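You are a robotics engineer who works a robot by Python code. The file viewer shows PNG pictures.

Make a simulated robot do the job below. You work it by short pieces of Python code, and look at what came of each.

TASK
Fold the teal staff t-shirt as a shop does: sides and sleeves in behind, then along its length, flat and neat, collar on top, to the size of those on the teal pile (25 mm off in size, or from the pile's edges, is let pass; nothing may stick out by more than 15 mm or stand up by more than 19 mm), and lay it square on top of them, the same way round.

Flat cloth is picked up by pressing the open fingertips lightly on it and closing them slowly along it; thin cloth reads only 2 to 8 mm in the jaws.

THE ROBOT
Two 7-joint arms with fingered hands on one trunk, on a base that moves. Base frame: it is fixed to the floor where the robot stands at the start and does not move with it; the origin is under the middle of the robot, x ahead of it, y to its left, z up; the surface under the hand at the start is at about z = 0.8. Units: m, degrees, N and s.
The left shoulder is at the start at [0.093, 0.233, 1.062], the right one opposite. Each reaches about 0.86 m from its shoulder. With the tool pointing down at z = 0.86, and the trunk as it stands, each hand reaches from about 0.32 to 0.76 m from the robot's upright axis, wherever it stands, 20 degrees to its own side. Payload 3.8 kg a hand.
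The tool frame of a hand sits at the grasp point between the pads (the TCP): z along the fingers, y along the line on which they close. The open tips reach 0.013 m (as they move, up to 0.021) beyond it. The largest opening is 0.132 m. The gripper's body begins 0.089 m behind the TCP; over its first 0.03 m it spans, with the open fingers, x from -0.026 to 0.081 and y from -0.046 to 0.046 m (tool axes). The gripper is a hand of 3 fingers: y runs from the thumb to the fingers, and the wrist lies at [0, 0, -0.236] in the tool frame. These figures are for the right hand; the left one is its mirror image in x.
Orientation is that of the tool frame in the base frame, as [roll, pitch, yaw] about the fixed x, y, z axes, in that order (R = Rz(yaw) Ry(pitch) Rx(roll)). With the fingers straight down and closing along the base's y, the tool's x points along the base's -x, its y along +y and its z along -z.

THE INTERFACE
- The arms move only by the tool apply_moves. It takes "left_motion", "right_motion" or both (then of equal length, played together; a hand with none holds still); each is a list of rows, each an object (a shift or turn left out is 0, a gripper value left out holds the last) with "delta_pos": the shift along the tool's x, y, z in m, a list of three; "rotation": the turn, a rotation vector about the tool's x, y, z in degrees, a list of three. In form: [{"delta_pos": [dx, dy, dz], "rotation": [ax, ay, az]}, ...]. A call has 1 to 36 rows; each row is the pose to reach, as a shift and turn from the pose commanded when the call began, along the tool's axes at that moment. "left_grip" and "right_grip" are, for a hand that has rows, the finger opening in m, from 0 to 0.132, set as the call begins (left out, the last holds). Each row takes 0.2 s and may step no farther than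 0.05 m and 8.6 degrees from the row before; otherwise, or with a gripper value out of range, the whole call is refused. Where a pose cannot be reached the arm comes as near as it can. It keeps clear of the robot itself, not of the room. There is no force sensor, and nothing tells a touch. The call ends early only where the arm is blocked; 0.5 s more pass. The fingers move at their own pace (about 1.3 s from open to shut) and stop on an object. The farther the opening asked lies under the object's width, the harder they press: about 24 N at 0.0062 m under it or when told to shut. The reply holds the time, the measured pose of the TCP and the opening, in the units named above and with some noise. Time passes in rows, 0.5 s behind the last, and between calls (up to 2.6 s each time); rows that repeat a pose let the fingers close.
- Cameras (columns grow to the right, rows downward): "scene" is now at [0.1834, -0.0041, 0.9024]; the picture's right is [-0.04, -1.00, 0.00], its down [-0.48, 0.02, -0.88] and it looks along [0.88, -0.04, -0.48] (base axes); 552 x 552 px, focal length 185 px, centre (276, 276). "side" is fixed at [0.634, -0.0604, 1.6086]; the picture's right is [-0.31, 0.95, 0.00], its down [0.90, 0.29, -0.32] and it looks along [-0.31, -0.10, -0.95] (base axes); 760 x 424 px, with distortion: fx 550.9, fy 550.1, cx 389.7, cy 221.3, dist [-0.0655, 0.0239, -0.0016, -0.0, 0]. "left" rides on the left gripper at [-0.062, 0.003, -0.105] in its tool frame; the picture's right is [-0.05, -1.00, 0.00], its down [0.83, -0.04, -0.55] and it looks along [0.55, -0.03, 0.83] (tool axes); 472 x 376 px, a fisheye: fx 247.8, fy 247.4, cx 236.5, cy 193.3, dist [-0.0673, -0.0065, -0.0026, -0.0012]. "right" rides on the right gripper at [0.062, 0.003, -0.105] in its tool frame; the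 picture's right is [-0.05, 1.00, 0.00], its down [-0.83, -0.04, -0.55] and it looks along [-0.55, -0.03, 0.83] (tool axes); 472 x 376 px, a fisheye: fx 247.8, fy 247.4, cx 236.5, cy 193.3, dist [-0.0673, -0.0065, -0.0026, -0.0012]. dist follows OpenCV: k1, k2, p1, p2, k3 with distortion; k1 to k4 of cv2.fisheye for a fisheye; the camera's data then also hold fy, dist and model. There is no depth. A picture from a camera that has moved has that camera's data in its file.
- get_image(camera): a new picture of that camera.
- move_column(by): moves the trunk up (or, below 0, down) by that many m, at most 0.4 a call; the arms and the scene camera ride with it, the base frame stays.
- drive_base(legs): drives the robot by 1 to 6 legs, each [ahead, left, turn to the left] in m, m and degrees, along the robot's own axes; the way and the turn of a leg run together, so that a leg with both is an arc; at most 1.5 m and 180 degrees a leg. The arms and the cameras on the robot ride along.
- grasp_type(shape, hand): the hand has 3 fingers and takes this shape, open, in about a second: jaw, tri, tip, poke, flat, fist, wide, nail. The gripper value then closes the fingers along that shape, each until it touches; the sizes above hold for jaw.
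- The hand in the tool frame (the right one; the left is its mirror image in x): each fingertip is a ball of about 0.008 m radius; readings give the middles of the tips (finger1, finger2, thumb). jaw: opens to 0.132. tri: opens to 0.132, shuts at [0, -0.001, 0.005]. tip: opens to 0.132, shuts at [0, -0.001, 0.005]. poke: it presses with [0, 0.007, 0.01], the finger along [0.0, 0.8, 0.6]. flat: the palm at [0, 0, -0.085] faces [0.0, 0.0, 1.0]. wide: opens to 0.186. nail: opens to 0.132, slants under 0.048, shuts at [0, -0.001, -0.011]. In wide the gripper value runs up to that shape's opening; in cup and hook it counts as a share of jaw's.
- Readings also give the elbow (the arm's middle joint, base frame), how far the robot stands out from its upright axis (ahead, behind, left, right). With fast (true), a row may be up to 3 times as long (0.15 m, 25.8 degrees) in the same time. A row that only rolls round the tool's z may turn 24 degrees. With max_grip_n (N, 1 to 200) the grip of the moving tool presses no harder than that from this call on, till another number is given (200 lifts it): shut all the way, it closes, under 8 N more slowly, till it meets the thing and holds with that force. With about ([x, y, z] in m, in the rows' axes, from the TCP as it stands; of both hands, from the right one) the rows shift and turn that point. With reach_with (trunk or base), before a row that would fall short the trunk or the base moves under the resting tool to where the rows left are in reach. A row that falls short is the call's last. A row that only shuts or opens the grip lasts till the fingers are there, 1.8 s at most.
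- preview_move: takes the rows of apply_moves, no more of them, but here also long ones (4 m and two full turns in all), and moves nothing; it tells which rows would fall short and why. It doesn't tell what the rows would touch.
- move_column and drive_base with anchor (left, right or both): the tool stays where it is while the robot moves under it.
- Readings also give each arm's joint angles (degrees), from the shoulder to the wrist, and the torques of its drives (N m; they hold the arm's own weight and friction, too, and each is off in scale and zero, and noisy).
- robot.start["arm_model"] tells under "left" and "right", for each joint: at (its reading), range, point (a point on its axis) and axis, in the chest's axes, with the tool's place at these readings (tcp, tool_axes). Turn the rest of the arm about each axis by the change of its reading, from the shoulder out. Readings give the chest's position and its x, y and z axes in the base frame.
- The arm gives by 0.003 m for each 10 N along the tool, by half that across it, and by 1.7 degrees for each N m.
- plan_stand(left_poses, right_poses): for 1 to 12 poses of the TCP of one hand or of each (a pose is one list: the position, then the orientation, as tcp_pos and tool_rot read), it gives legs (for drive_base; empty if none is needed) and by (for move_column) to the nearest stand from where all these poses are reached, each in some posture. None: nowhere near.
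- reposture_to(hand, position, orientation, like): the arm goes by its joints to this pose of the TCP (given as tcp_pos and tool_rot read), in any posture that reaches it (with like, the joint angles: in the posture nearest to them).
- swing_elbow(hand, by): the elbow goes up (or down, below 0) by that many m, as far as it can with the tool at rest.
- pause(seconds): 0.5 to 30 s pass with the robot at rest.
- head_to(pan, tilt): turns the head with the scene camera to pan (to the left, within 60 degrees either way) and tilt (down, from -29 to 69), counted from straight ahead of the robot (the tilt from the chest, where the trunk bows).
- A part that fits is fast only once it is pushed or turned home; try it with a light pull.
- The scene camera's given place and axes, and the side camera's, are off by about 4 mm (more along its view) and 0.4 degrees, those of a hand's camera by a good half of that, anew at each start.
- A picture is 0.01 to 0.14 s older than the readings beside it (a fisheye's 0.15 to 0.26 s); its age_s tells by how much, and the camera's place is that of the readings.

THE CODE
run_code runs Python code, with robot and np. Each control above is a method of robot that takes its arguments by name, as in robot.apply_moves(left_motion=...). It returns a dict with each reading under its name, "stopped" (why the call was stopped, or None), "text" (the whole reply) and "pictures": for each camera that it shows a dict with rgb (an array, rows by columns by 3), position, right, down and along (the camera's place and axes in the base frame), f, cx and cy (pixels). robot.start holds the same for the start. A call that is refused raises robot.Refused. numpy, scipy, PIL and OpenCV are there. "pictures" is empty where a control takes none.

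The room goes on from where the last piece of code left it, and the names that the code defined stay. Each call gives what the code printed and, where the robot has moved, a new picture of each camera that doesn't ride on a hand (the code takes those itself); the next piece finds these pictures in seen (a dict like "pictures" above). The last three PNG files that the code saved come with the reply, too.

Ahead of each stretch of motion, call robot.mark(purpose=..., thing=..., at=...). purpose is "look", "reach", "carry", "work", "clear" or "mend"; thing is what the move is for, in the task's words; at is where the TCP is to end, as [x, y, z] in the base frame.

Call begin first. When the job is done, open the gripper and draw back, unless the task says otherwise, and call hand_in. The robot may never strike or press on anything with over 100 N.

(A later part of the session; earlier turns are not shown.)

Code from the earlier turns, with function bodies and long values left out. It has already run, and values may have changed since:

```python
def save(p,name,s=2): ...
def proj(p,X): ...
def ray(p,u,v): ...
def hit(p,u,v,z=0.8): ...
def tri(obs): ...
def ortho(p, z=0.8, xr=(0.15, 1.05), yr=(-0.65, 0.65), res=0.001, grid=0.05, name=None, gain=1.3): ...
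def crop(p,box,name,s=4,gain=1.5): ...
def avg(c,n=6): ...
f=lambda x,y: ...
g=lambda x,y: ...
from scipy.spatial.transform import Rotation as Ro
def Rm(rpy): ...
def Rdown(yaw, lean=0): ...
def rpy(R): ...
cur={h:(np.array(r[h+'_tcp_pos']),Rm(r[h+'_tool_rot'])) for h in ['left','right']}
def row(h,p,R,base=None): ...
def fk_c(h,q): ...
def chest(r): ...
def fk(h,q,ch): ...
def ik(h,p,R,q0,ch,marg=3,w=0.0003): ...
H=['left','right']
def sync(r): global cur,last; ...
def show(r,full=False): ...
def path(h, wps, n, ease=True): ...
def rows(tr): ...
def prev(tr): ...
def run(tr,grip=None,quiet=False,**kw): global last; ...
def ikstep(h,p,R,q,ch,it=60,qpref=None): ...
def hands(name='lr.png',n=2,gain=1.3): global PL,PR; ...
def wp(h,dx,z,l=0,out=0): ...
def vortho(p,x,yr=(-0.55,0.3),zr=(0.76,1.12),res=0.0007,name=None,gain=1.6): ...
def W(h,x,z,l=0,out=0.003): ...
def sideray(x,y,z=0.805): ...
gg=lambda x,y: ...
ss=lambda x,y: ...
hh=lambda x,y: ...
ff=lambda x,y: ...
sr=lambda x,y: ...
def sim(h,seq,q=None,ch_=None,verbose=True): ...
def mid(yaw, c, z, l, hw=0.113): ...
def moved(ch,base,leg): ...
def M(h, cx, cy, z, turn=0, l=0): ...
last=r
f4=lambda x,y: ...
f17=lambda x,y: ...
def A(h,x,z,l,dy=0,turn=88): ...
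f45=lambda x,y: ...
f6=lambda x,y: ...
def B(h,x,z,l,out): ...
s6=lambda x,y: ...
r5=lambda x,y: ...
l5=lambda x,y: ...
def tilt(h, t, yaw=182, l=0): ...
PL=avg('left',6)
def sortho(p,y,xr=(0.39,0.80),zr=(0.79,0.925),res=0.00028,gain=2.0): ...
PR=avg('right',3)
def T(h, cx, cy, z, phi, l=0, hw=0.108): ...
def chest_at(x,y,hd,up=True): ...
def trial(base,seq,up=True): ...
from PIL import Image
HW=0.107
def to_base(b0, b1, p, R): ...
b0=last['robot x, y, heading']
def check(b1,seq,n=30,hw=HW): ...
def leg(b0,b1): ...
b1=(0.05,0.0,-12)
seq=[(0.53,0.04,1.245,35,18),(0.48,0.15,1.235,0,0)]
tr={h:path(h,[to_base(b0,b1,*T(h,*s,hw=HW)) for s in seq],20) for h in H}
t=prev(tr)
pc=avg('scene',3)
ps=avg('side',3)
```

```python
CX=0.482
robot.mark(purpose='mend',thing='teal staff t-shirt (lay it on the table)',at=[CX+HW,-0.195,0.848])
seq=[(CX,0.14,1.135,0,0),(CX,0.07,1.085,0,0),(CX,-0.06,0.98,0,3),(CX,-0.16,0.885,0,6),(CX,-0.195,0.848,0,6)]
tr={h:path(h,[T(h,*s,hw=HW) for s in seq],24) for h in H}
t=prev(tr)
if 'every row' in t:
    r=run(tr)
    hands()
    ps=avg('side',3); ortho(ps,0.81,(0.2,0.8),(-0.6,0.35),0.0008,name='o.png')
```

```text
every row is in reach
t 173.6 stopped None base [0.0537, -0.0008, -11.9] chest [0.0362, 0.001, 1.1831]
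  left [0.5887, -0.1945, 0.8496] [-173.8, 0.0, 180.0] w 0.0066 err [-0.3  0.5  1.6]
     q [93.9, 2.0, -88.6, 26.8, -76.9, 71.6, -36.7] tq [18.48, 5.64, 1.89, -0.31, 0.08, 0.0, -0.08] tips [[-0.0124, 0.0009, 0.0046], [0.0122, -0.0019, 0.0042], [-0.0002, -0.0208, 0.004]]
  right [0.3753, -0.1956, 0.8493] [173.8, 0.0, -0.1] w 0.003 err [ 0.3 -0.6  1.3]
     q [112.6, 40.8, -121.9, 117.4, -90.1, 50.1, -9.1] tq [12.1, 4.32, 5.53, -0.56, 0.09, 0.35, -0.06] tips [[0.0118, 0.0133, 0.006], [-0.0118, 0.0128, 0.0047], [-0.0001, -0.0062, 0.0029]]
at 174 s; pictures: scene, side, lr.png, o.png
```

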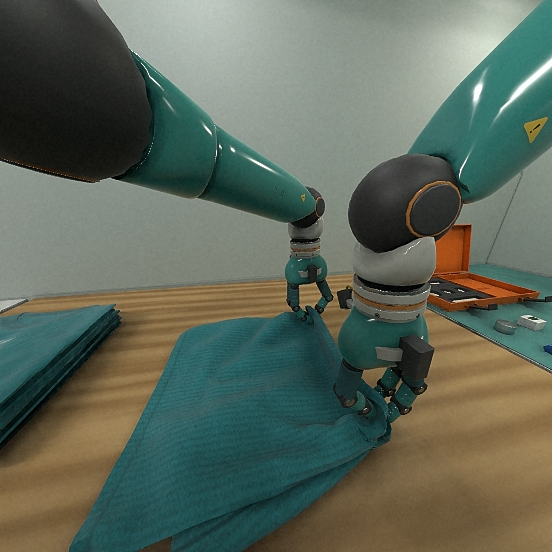

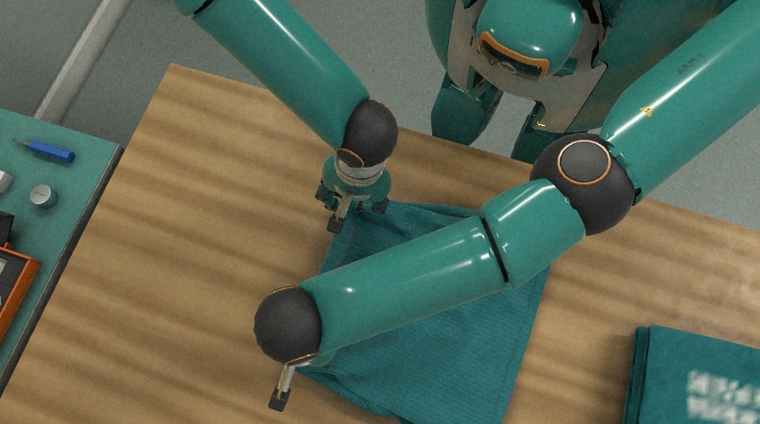

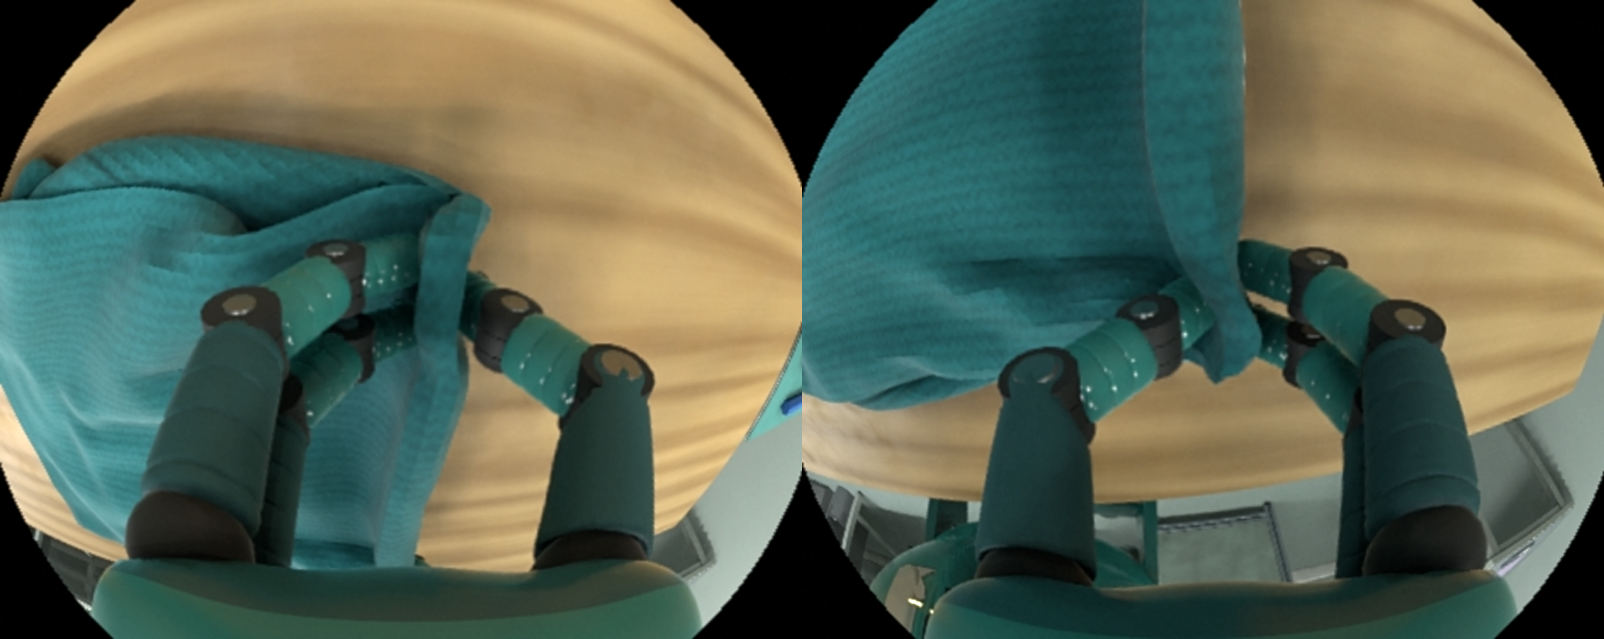

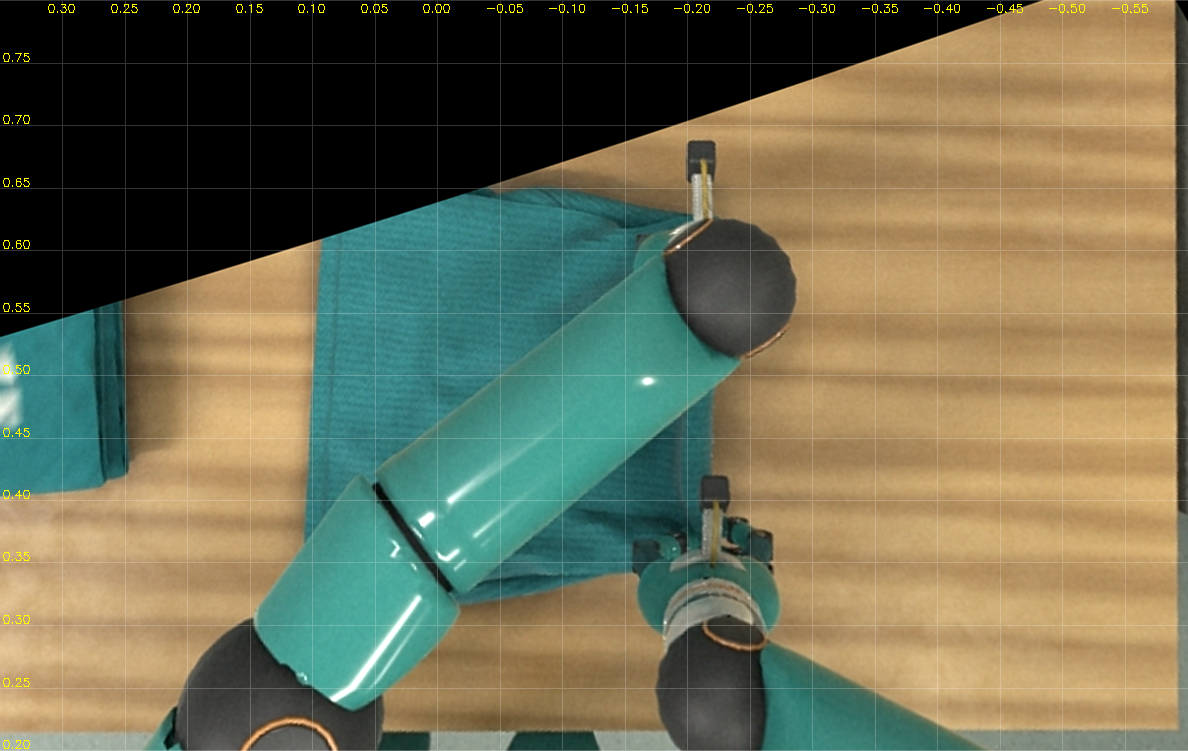

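```python
robot.mark(purpose='mend',thing='teal staff t-shirt (let go of the fold, go to its open end)',at=[CX+HW,0.01,0.92])
seq=[(CX,-0.20,0.856,0,6),(CX,-0.20,0.90,0,4),(CX,-0.14,0.945,0,0),(CX,-0.03,0.945,0,0),(CX,0.01,0.92,0,0)]
tr={h:[cur[h]]*1+path(h,[T(h,*s,hw=HW) for s in seq],14) for h in H}
t=prev(tr)
if 'every row' in t:
    r=run(tr,grip=0.05)
    hands()
    ps=avg('side',3); ortho(ps,0.81,(0.2,0.8),(-0.6,0.35),0.0008,name='o.png')
    a=ortho(PL,0.81,(0.25,0.75),(-0.3,0.2),0.0007); b=ortho(PR,0.81,(0.25,0.75),(-0.3,0.2),0.0007)
    Image.fromarray(np.hstack([a,b])).save('o2.png')
```

```text
every row is in reach
t 177.7 stopped None base [0.0537, -0.0008, -11.9] chest [0.0355, 0.0011, 1.1838]
  left [0.5888, 0.0102, 0.921] [-180.0, -0.1, 179.8] w 0.0497 err [-0.2  0.2  1. ]
     q [96.1, 44.0, -90.8, 80.5, -80.3, 75.0, -24.1] tq [17.94, 5.23, 4.93, -0.54, 0.02, 0.24, -0.07] tips [[-0.0125, 0.0332, 0.0052], [0.012, 0.0338, 0.005], [-0.0003, -0.0337, 0.0038]]
  right [0.3752, 0.0101, 0.9206] [179.9, 0.0, -0.1] w 0.0508 err [0.2 0.1 0.6]
     q [121.5, 19.1, -105.8, 103.7, -70.3, 54.1, -4.1] tq [12.1, 6.64, 6.49, -1.45, -0.06, 0.03, 0.01] tips [[0.0117, 0.0338, 0.0056], [-0.012, 0.0329, 0.0049], [0.0003, -0.0339, 0.0038]]
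at 178 s; pictures: scene, side, lr.png, o.png, o2.png
```

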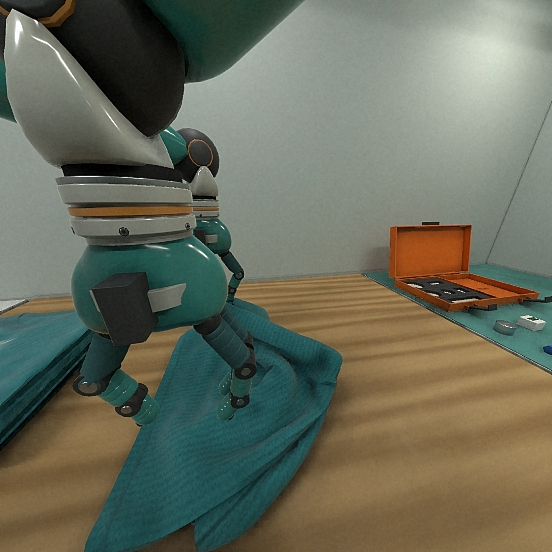

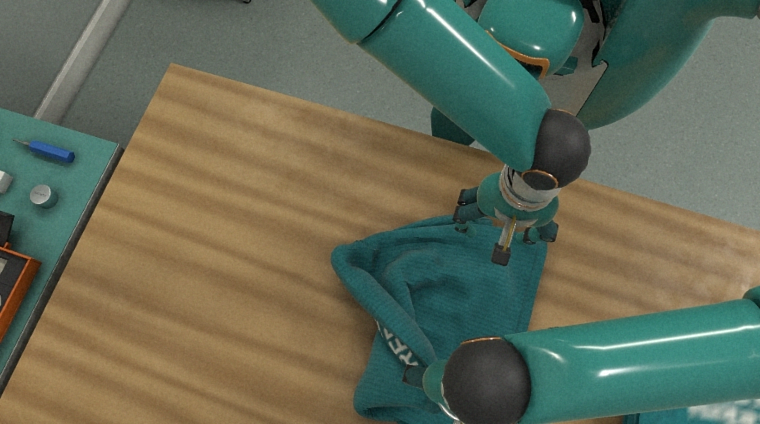

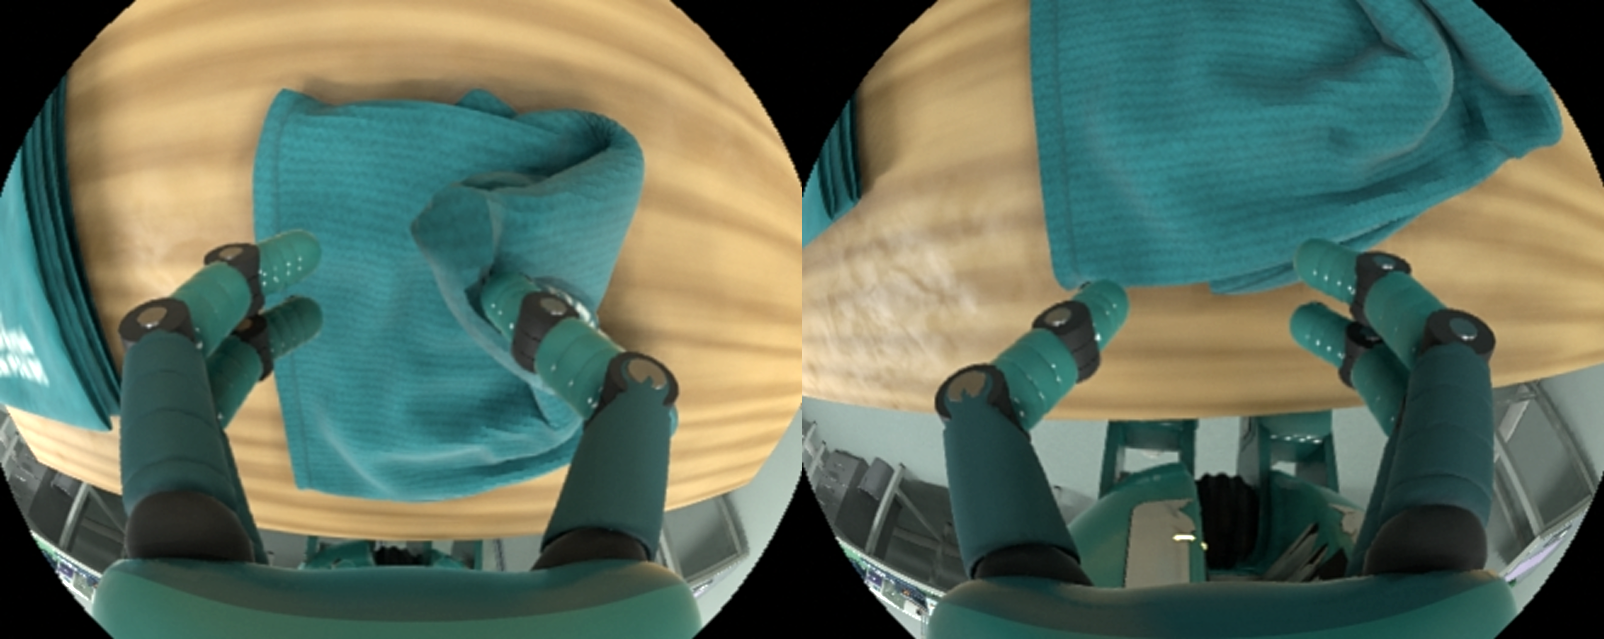

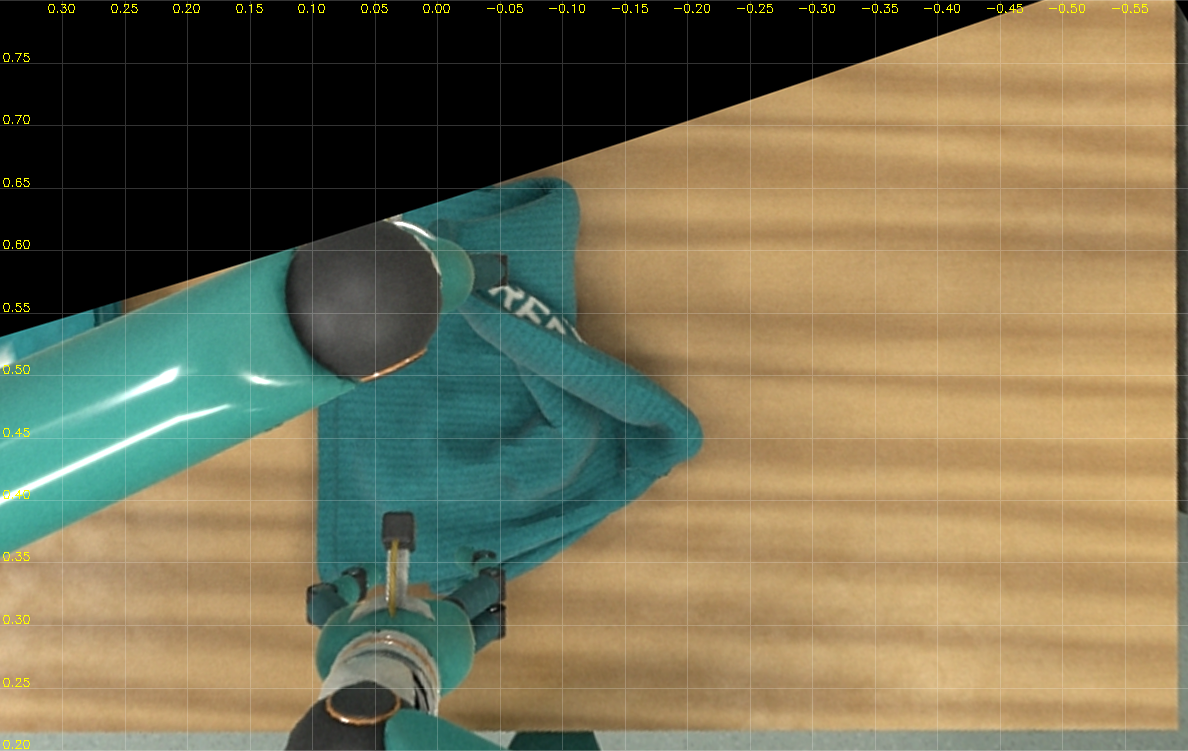

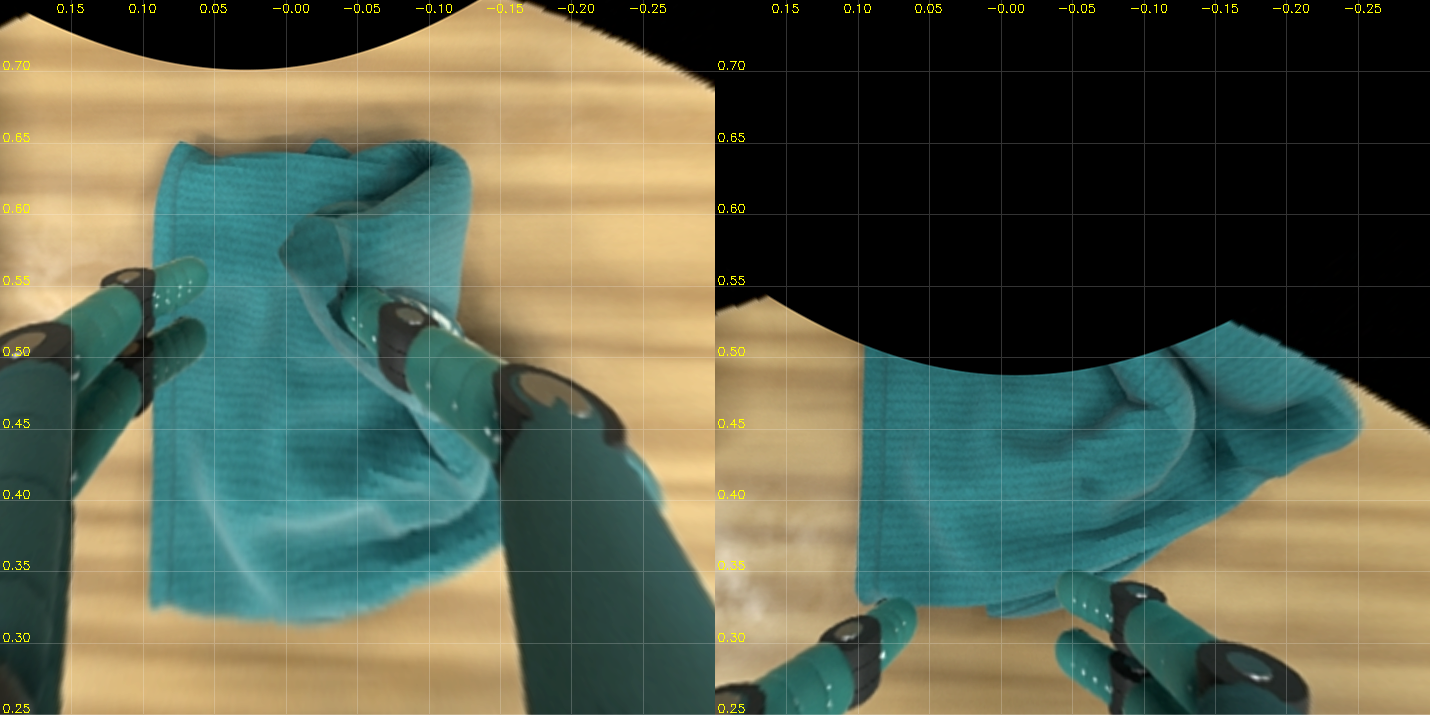

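```python
PL=avg('left',5); crop(PL,(210,90,400,280),'a.png',5,1.3)
pc=avg('scene',5); crop(pc,(190,220,350,400),'c.png',6,1.7)
ps=avg('side',5); crop(ps,(320,230,500,424),'b.png',5,1.7)
```

```text
at 178 s; pictures: a.png, c.png, b.png
```

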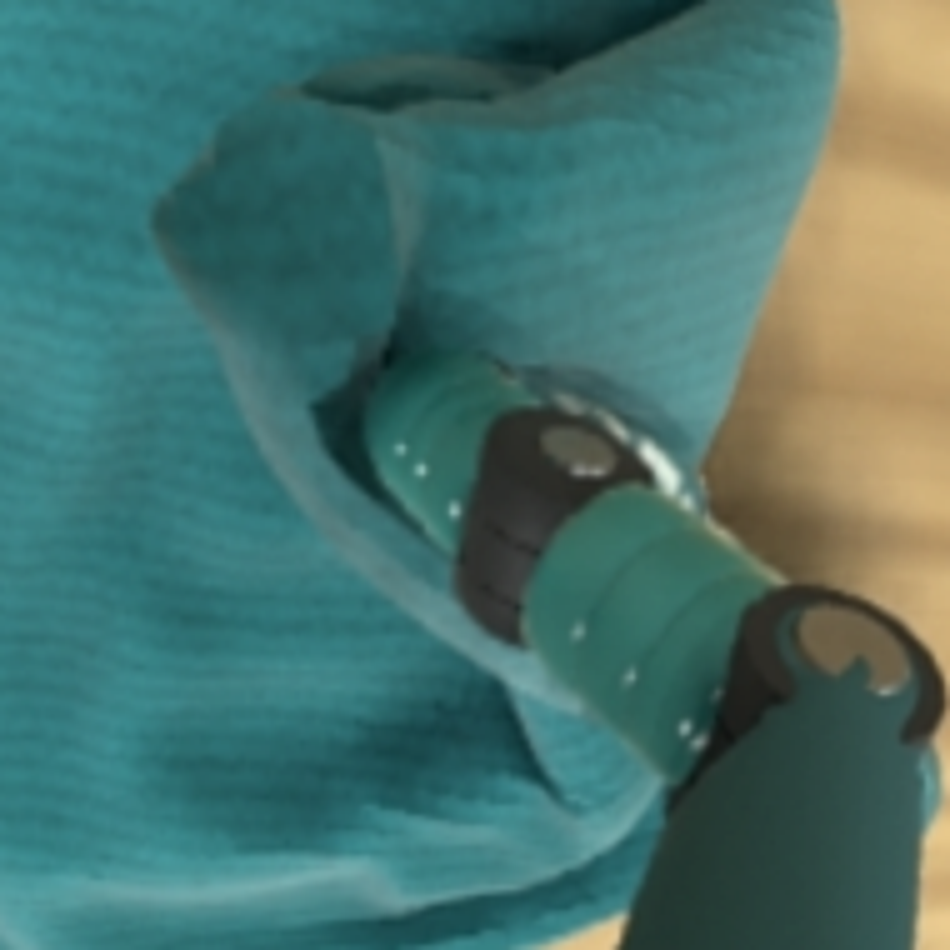

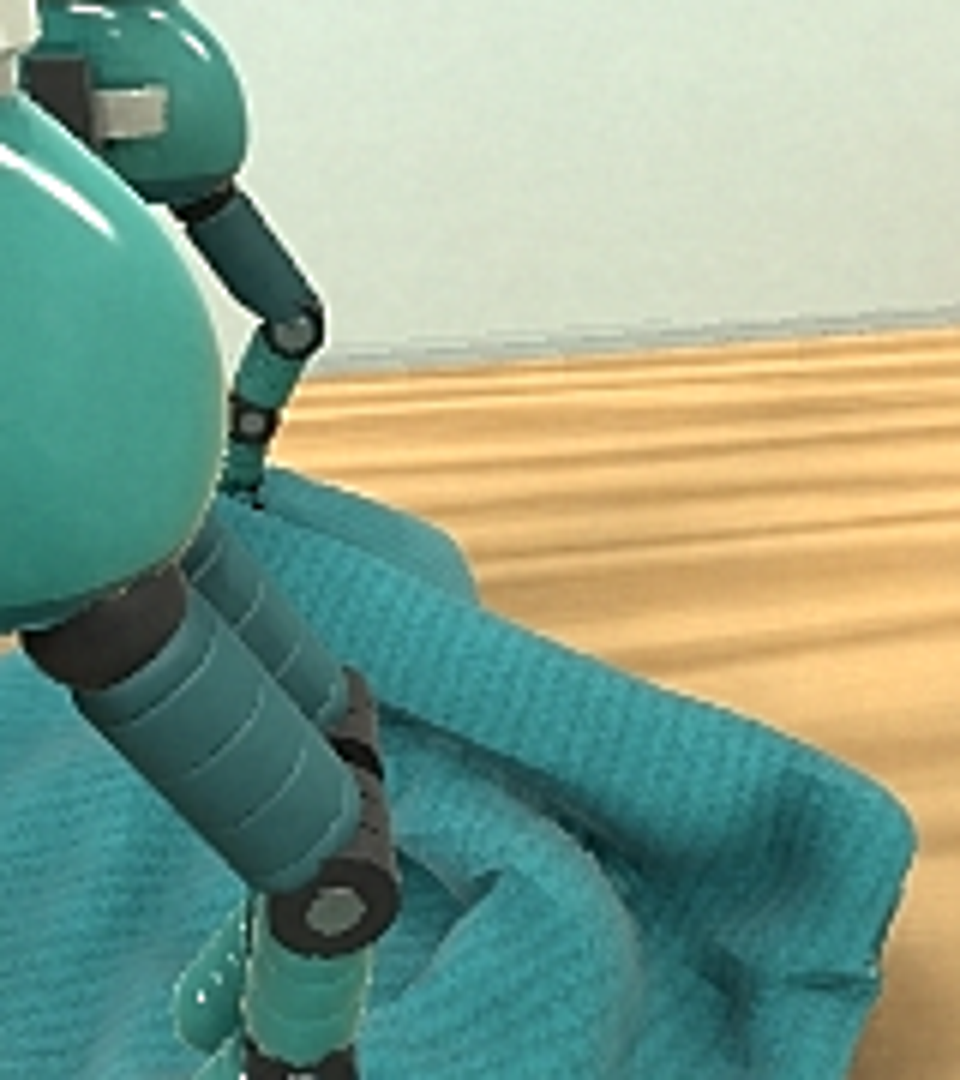

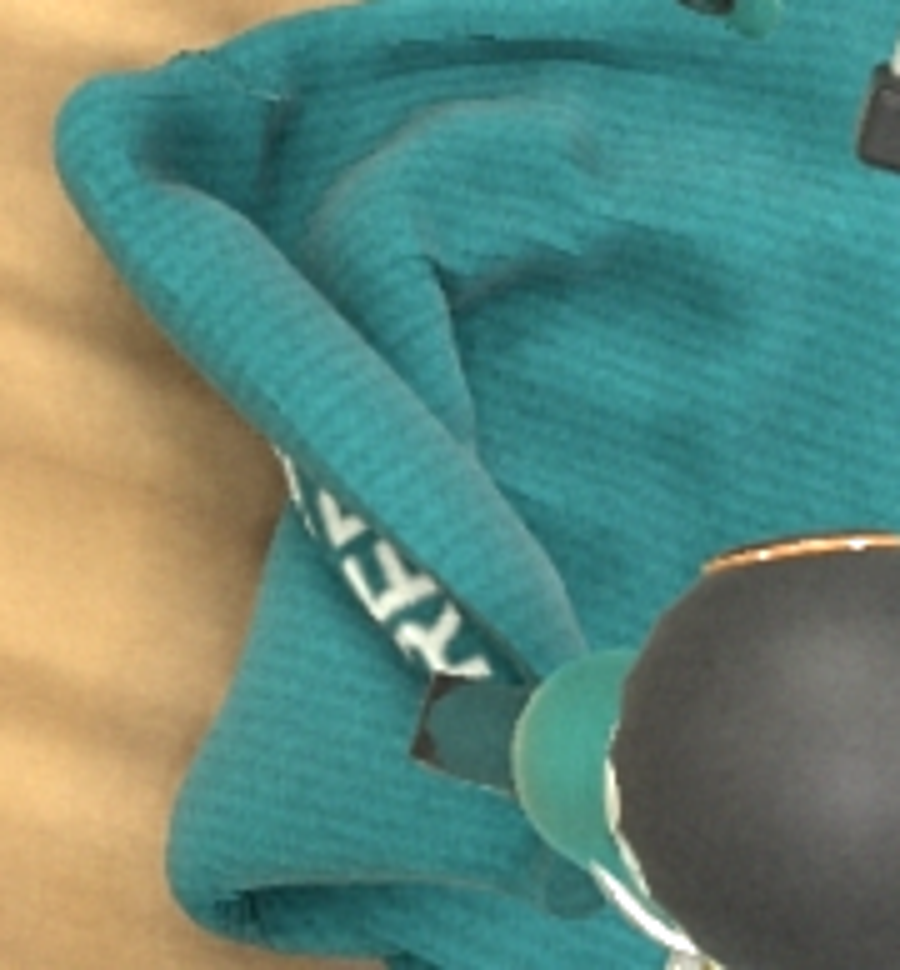

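```python
robot.mark(purpose='mend',thing='teal staff t-shirt (lay the snagged corner back)',at=[0.60,-0.19,0.835])
tr={'left':path('left',[((0.592,-0.07,0.935),Rdown(90)),((0.598,-0.15,0.89),Rdown(90)),((0.60,-0.19,0.84),Rdown(90,-4))],12),
    'right':path('right',[((0.375,-0.07,0.935),Rdown(-90)),((0.385,-0.17,0.91),Rdown(-90))],12)}
t=prev(tr)
if 'every row' in t:
    r=run(tr)
    hands()
    ps=avg('side',3); ortho(ps,0.81,(0.2,0.8),(-0.6,0.35),0.0008,name='o.png')
```

```text
left hand would fall short: row 12 (row 12: the arm is stretched; short by 0.013 m and 1.0 degrees; the last pose is in reach with the trunk moved by -0.1 m; with reach_with the robot looks for a place from which the rows are in reach)
at 178 s; pictures: scene, side
```

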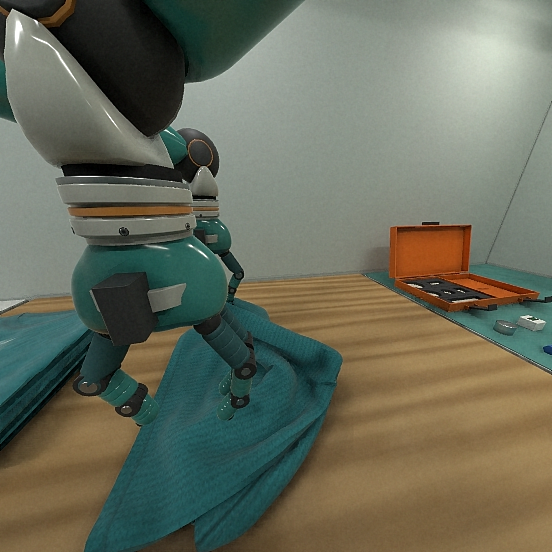

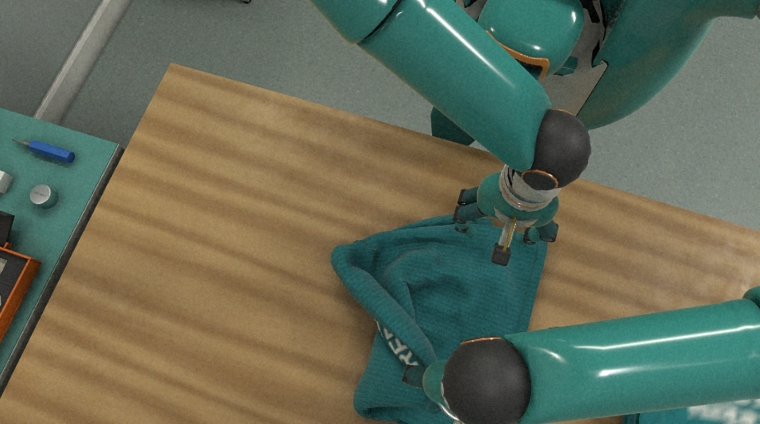

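```python
tr={'left':path('left',[((0.590,-0.07,0.935),Rdown(90)),((0.592,-0.14,0.895),Rdown(90,-2)),((0.592,-0.175,0.85),Rdown(90,-4))],12),
    'right':path('right',[((0.375,-0.07,0.935),Rdown(-90)),((0.38,-0.16,0.91),Rdown(-90))],12)}
t=prev(tr)
if 'every row' in t:
    r=run(tr)
    hands()
    ps=avg('side',3); ortho(ps,0.81,(0.2,0.8),(-0.6,0.35),0.0008,name='o.png')
```

```text
every row is in reach
t 180.9 stopped None base [0.0537, -0.0008, -11.9] chest [0.0358, 0.0011, 1.1834]
  left [0.5913, -0.1747, 0.8515] [-175.9, 0.1, 179.9] w 0.0499 err [-0.7  0.3  1.5]
     q [93.8, 5.6, -89.5, 32.5, -78.0, 72.6, -34.4] tq [17.59, 6.09, 1.96, 0.04, -0.03, 0.0, -0.01] tips [[-0.0125, 0.0332, 0.0052], [0.012, 0.0338, 0.005], [-0.0003, -0.0337, 0.0038]]
  right [0.3807, -0.1605, 0.9113] [-179.9, -0.1, -0.2] w 0.0508 err [ 0.7 -0.5  1.3]
     q [117.8, 45.2, -116.1, 119.2, -79.6, 50.5, -15.1] tq [12.03, 3.98, 6.1, -0.81, 0.07, 0.19, -0.04] tips [[0.0117, 0.0338, 0.0056], [-0.012, 0.0329, 0.0049], [0.0003, -0.0339, 0.0038]]
at 181 s; pictures: scene, side, lr.png, o.png
```

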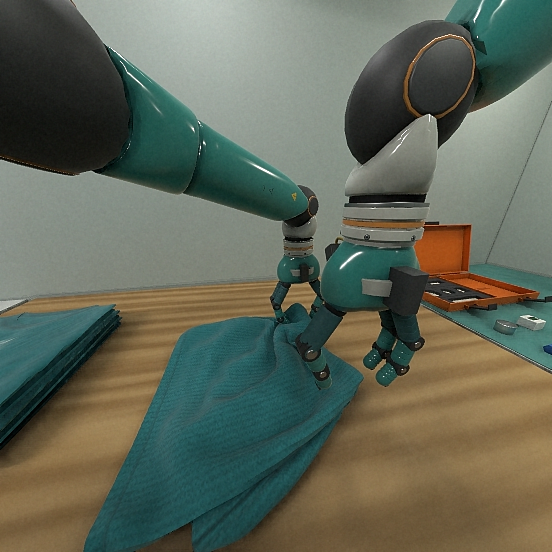

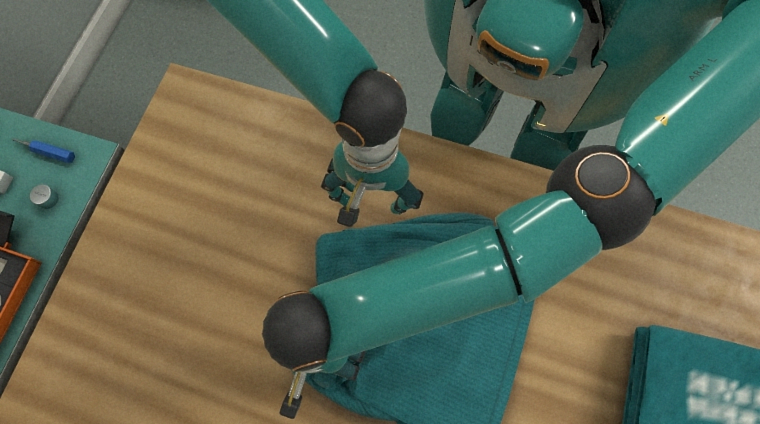

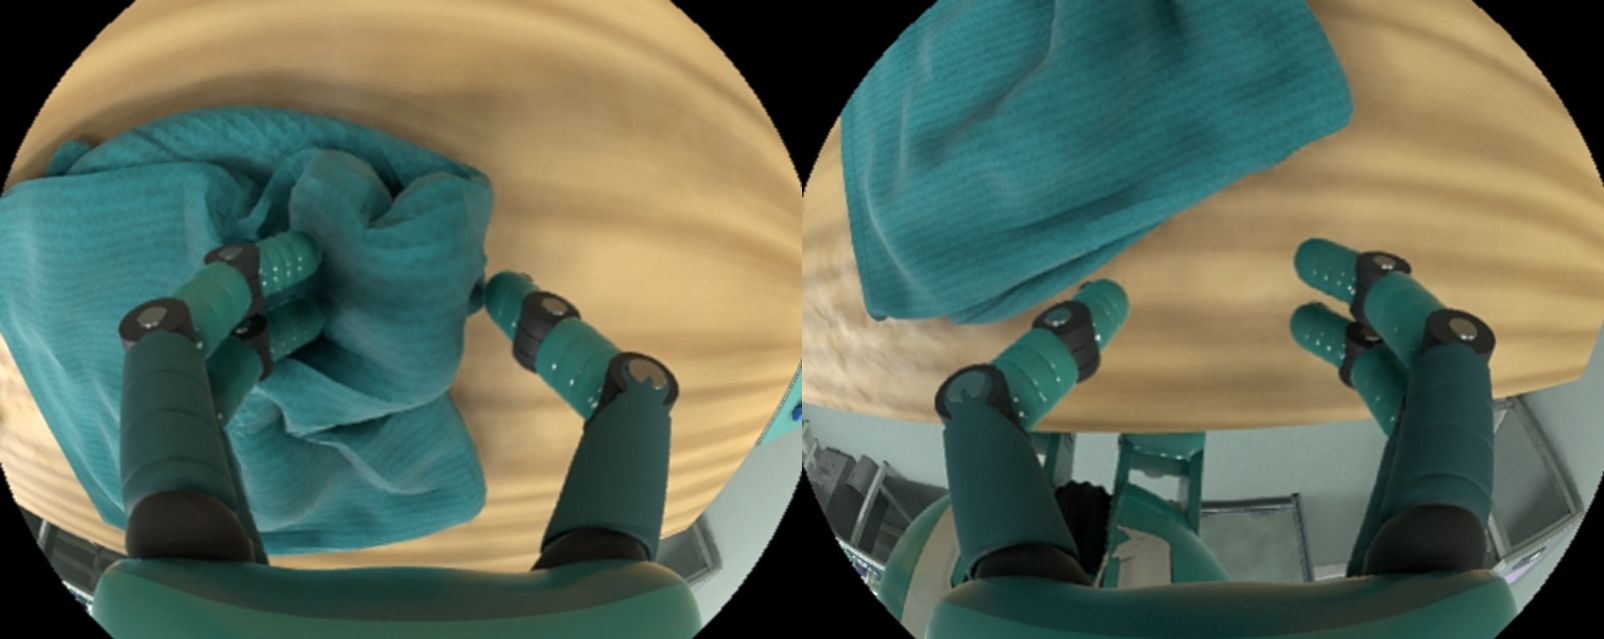

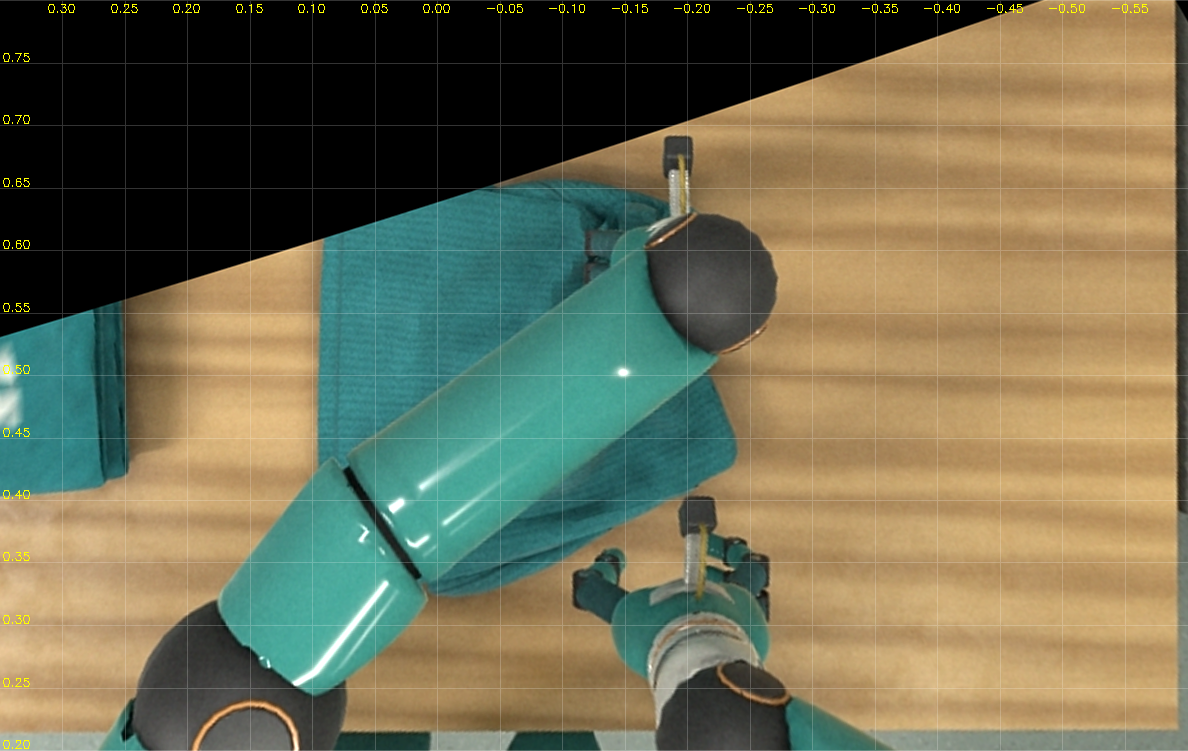

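```python
robot.mark(purpose='mend',thing='teal staff t-shirt (draw the hand clear)',at=[0.59,-0.15,0.96])
tr={'left':path('left',[((0.592,-0.172,0.90),Rdown(90,-3)),((0.59,-0.15,0.96),Rdown(90))],6),
    'right':path('right',[((0.378,-0.15,0.96),Rdown(-90))],6)}
t=prev(tr)
if 'every row' in t:
    r=run(tr,grip=0.062)
    hands()
    a=ortho(PL,0.815,(0.25,0.75),(-0.3,0.2),0.0007); b=ortho(PR,0.815,(0.25,0.75),(-0.3,0.2),0.0007)
    Image.fromarray(np.hstack([a,b])).save('o2.png')
```

```text
every row is in reach
t 182.5 stopped None base [0.0537, -0.0008, -11.9] chest [0.0361, 0.0009, 1.1833]
  left [0.5895, -0.15, 0.961] [179.9, -0.2, 179.8] w 0.0615 err [-0.5  0.   1. ]
     q [103.6, 15.1, -87.6, 45.1, -75.4, 83.4, -28.8] tq [19.58, 6.14, 3.56, -0.93, 0.0, 0.11, -0.11] tips [[-0.012, 0.0391, 0.0048], [0.0115, 0.0395, 0.0052], [0.0002, -0.0396, 0.0034]]
  right [0.3781, -0.1503, 0.9606] [-179.9, -0.1, -0.1] w 0.0616 err [ 0.1 -0.3  0.6]
     q [123.1, 47.5, -112.6, 120.2, -72.2, 54.7, -17.7] tq [11.52, 3.42, 6.25, -1.78, 0.03, 0.19, -0.05] tips [[0.0118, 0.0393, 0.0045], [-0.0119, 0.0392, 0.0045], [-0.0007, -0.0406, 0.0035]]
at 183 s; pictures: scene, side, lr.png, o2.png
```

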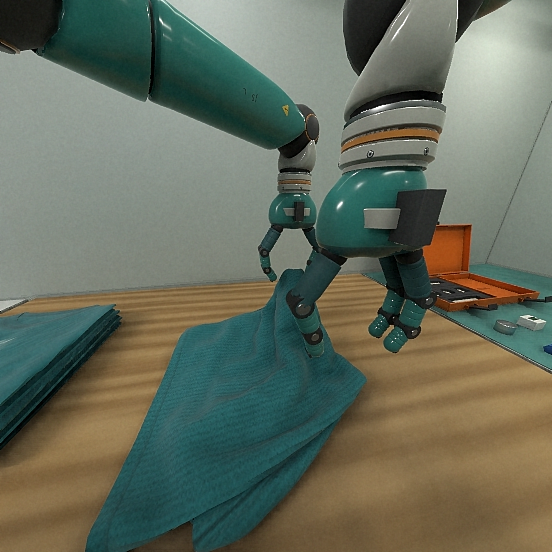

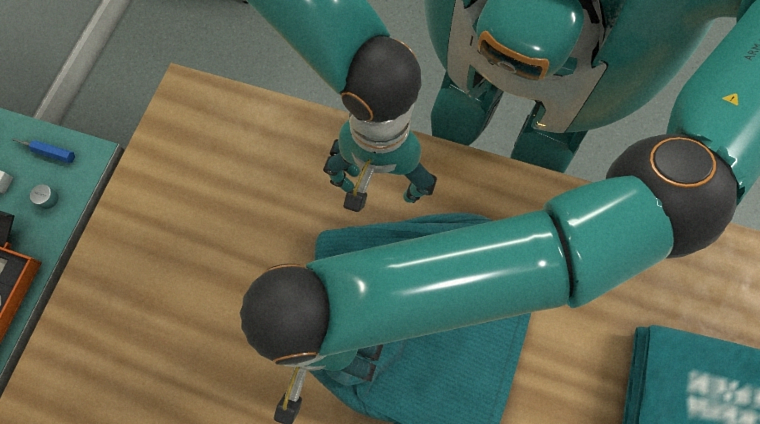

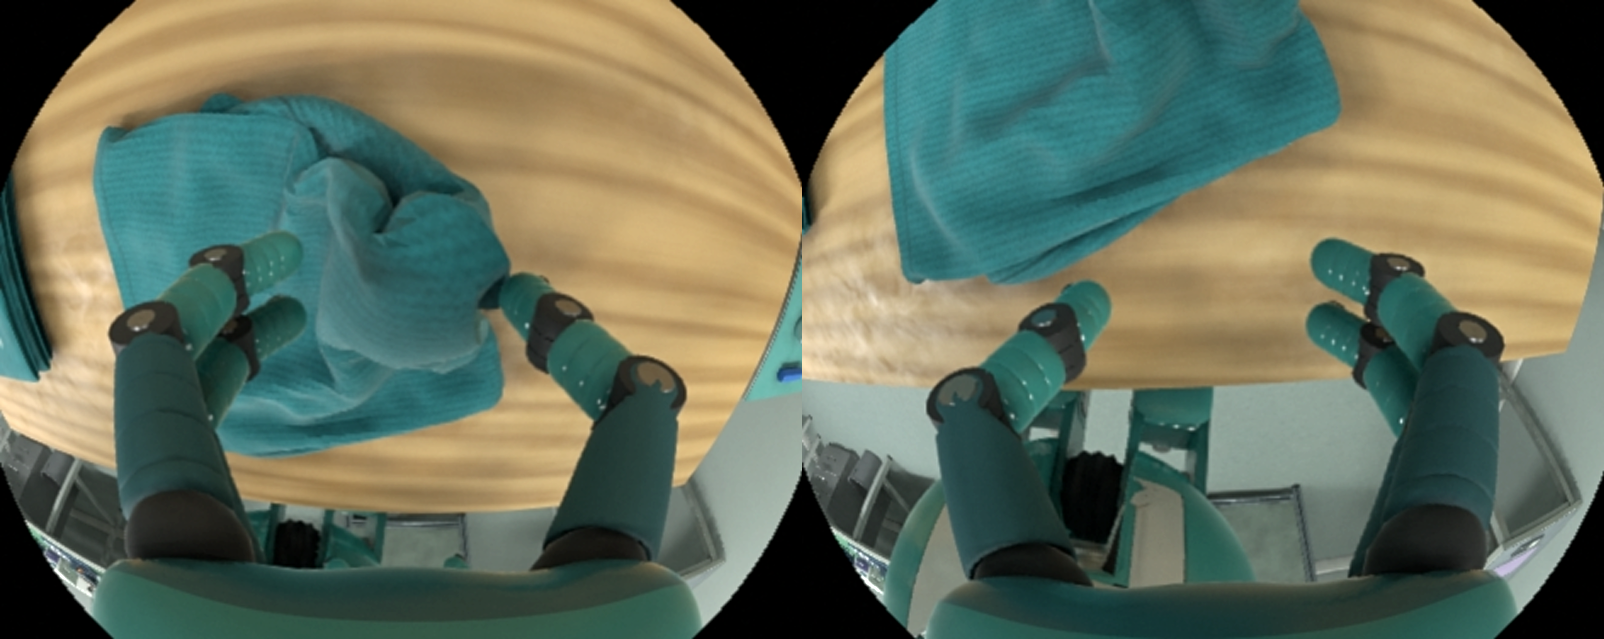

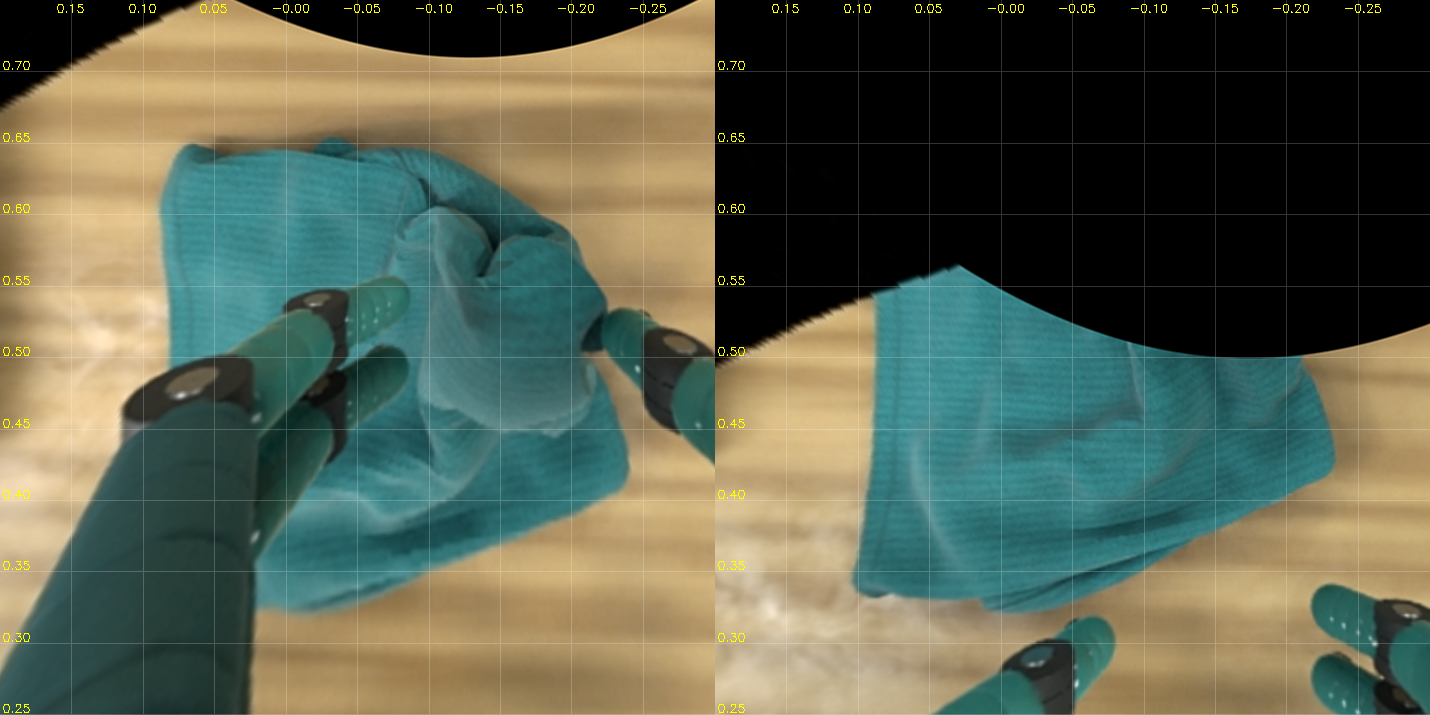

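```python
PL=avg('left',8); crop(PL,(265,135,345,215),'a.png',12,1.8)
pc=avg('scene',8); crop(pc,(250,220,340,310),'c.png',10,2.0)
print(last['text'])
```

```text
time: 182.5
left_tcp_pos: [0.5895, -0.15, 0.961]
left_tool_rot: [179.9, -0.2, 179.8]
left_grip_width: 0.0615
left_shape: jaw
left_fingertips: [[-0.012, 0.0391, 0.0048], [0.0115, 0.0395, 0.0052], [0.0002, -0.0396, 0.0034]]
left_joint angles: [103.6, 15.1, -87.6, 45.1, -75.4, 83.4, -28.8]
left_joint torques: [19.58, 6.14, 3.56, -0.93, 0.0, 0.11, -0.11]
left_elbow: [0.423, 0.0962, 1.225]
right_tcp_pos: [0.3781, -0.1503, 0.9606]
right_tool_rot: [-179.9, -0.1, -0.1]
right_grip_width: 0.0616
right_shape: jaw
right_fingertips: [[0.0118, 0.0393, 0.0045], [-0.0119, 0.0392, 0.0045], [-0.0007, -0.0406, 0.0035]]
right_joint angles: [123.1, 47.5, -112.6, 120.2, -72.2, 54.7, -17.7]
right_joint torques: [11.52, 3.42, 6.25, -1.78, 0.03, 0.19, -0.05]
right_elbow: [0.2751, -0.379, 1.3611]
left joints allow a turn about the tool's z of: [140.0, -200.0]
right joints allow a turn about the tool's z of: [230.0, -160.0]
trunk travel left (down, up): [-0.481, 0.0]
robot x, y, heading: [0.0537, -0.0008, -11.9]
stands out: [0.64, 0.28, 0.31, 0.39]
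chest position: [0.0361, 0.0009, 1.1833]
chest axes: [[0.9711, -0.2047, -0.1225], [0.2063, 0.9785, 0.0], [0.1198, -0.0253, 0.9925]]
head pan, tilt: [0.0, 20.0]
at 183 s; pictures: a.png, c.png
```

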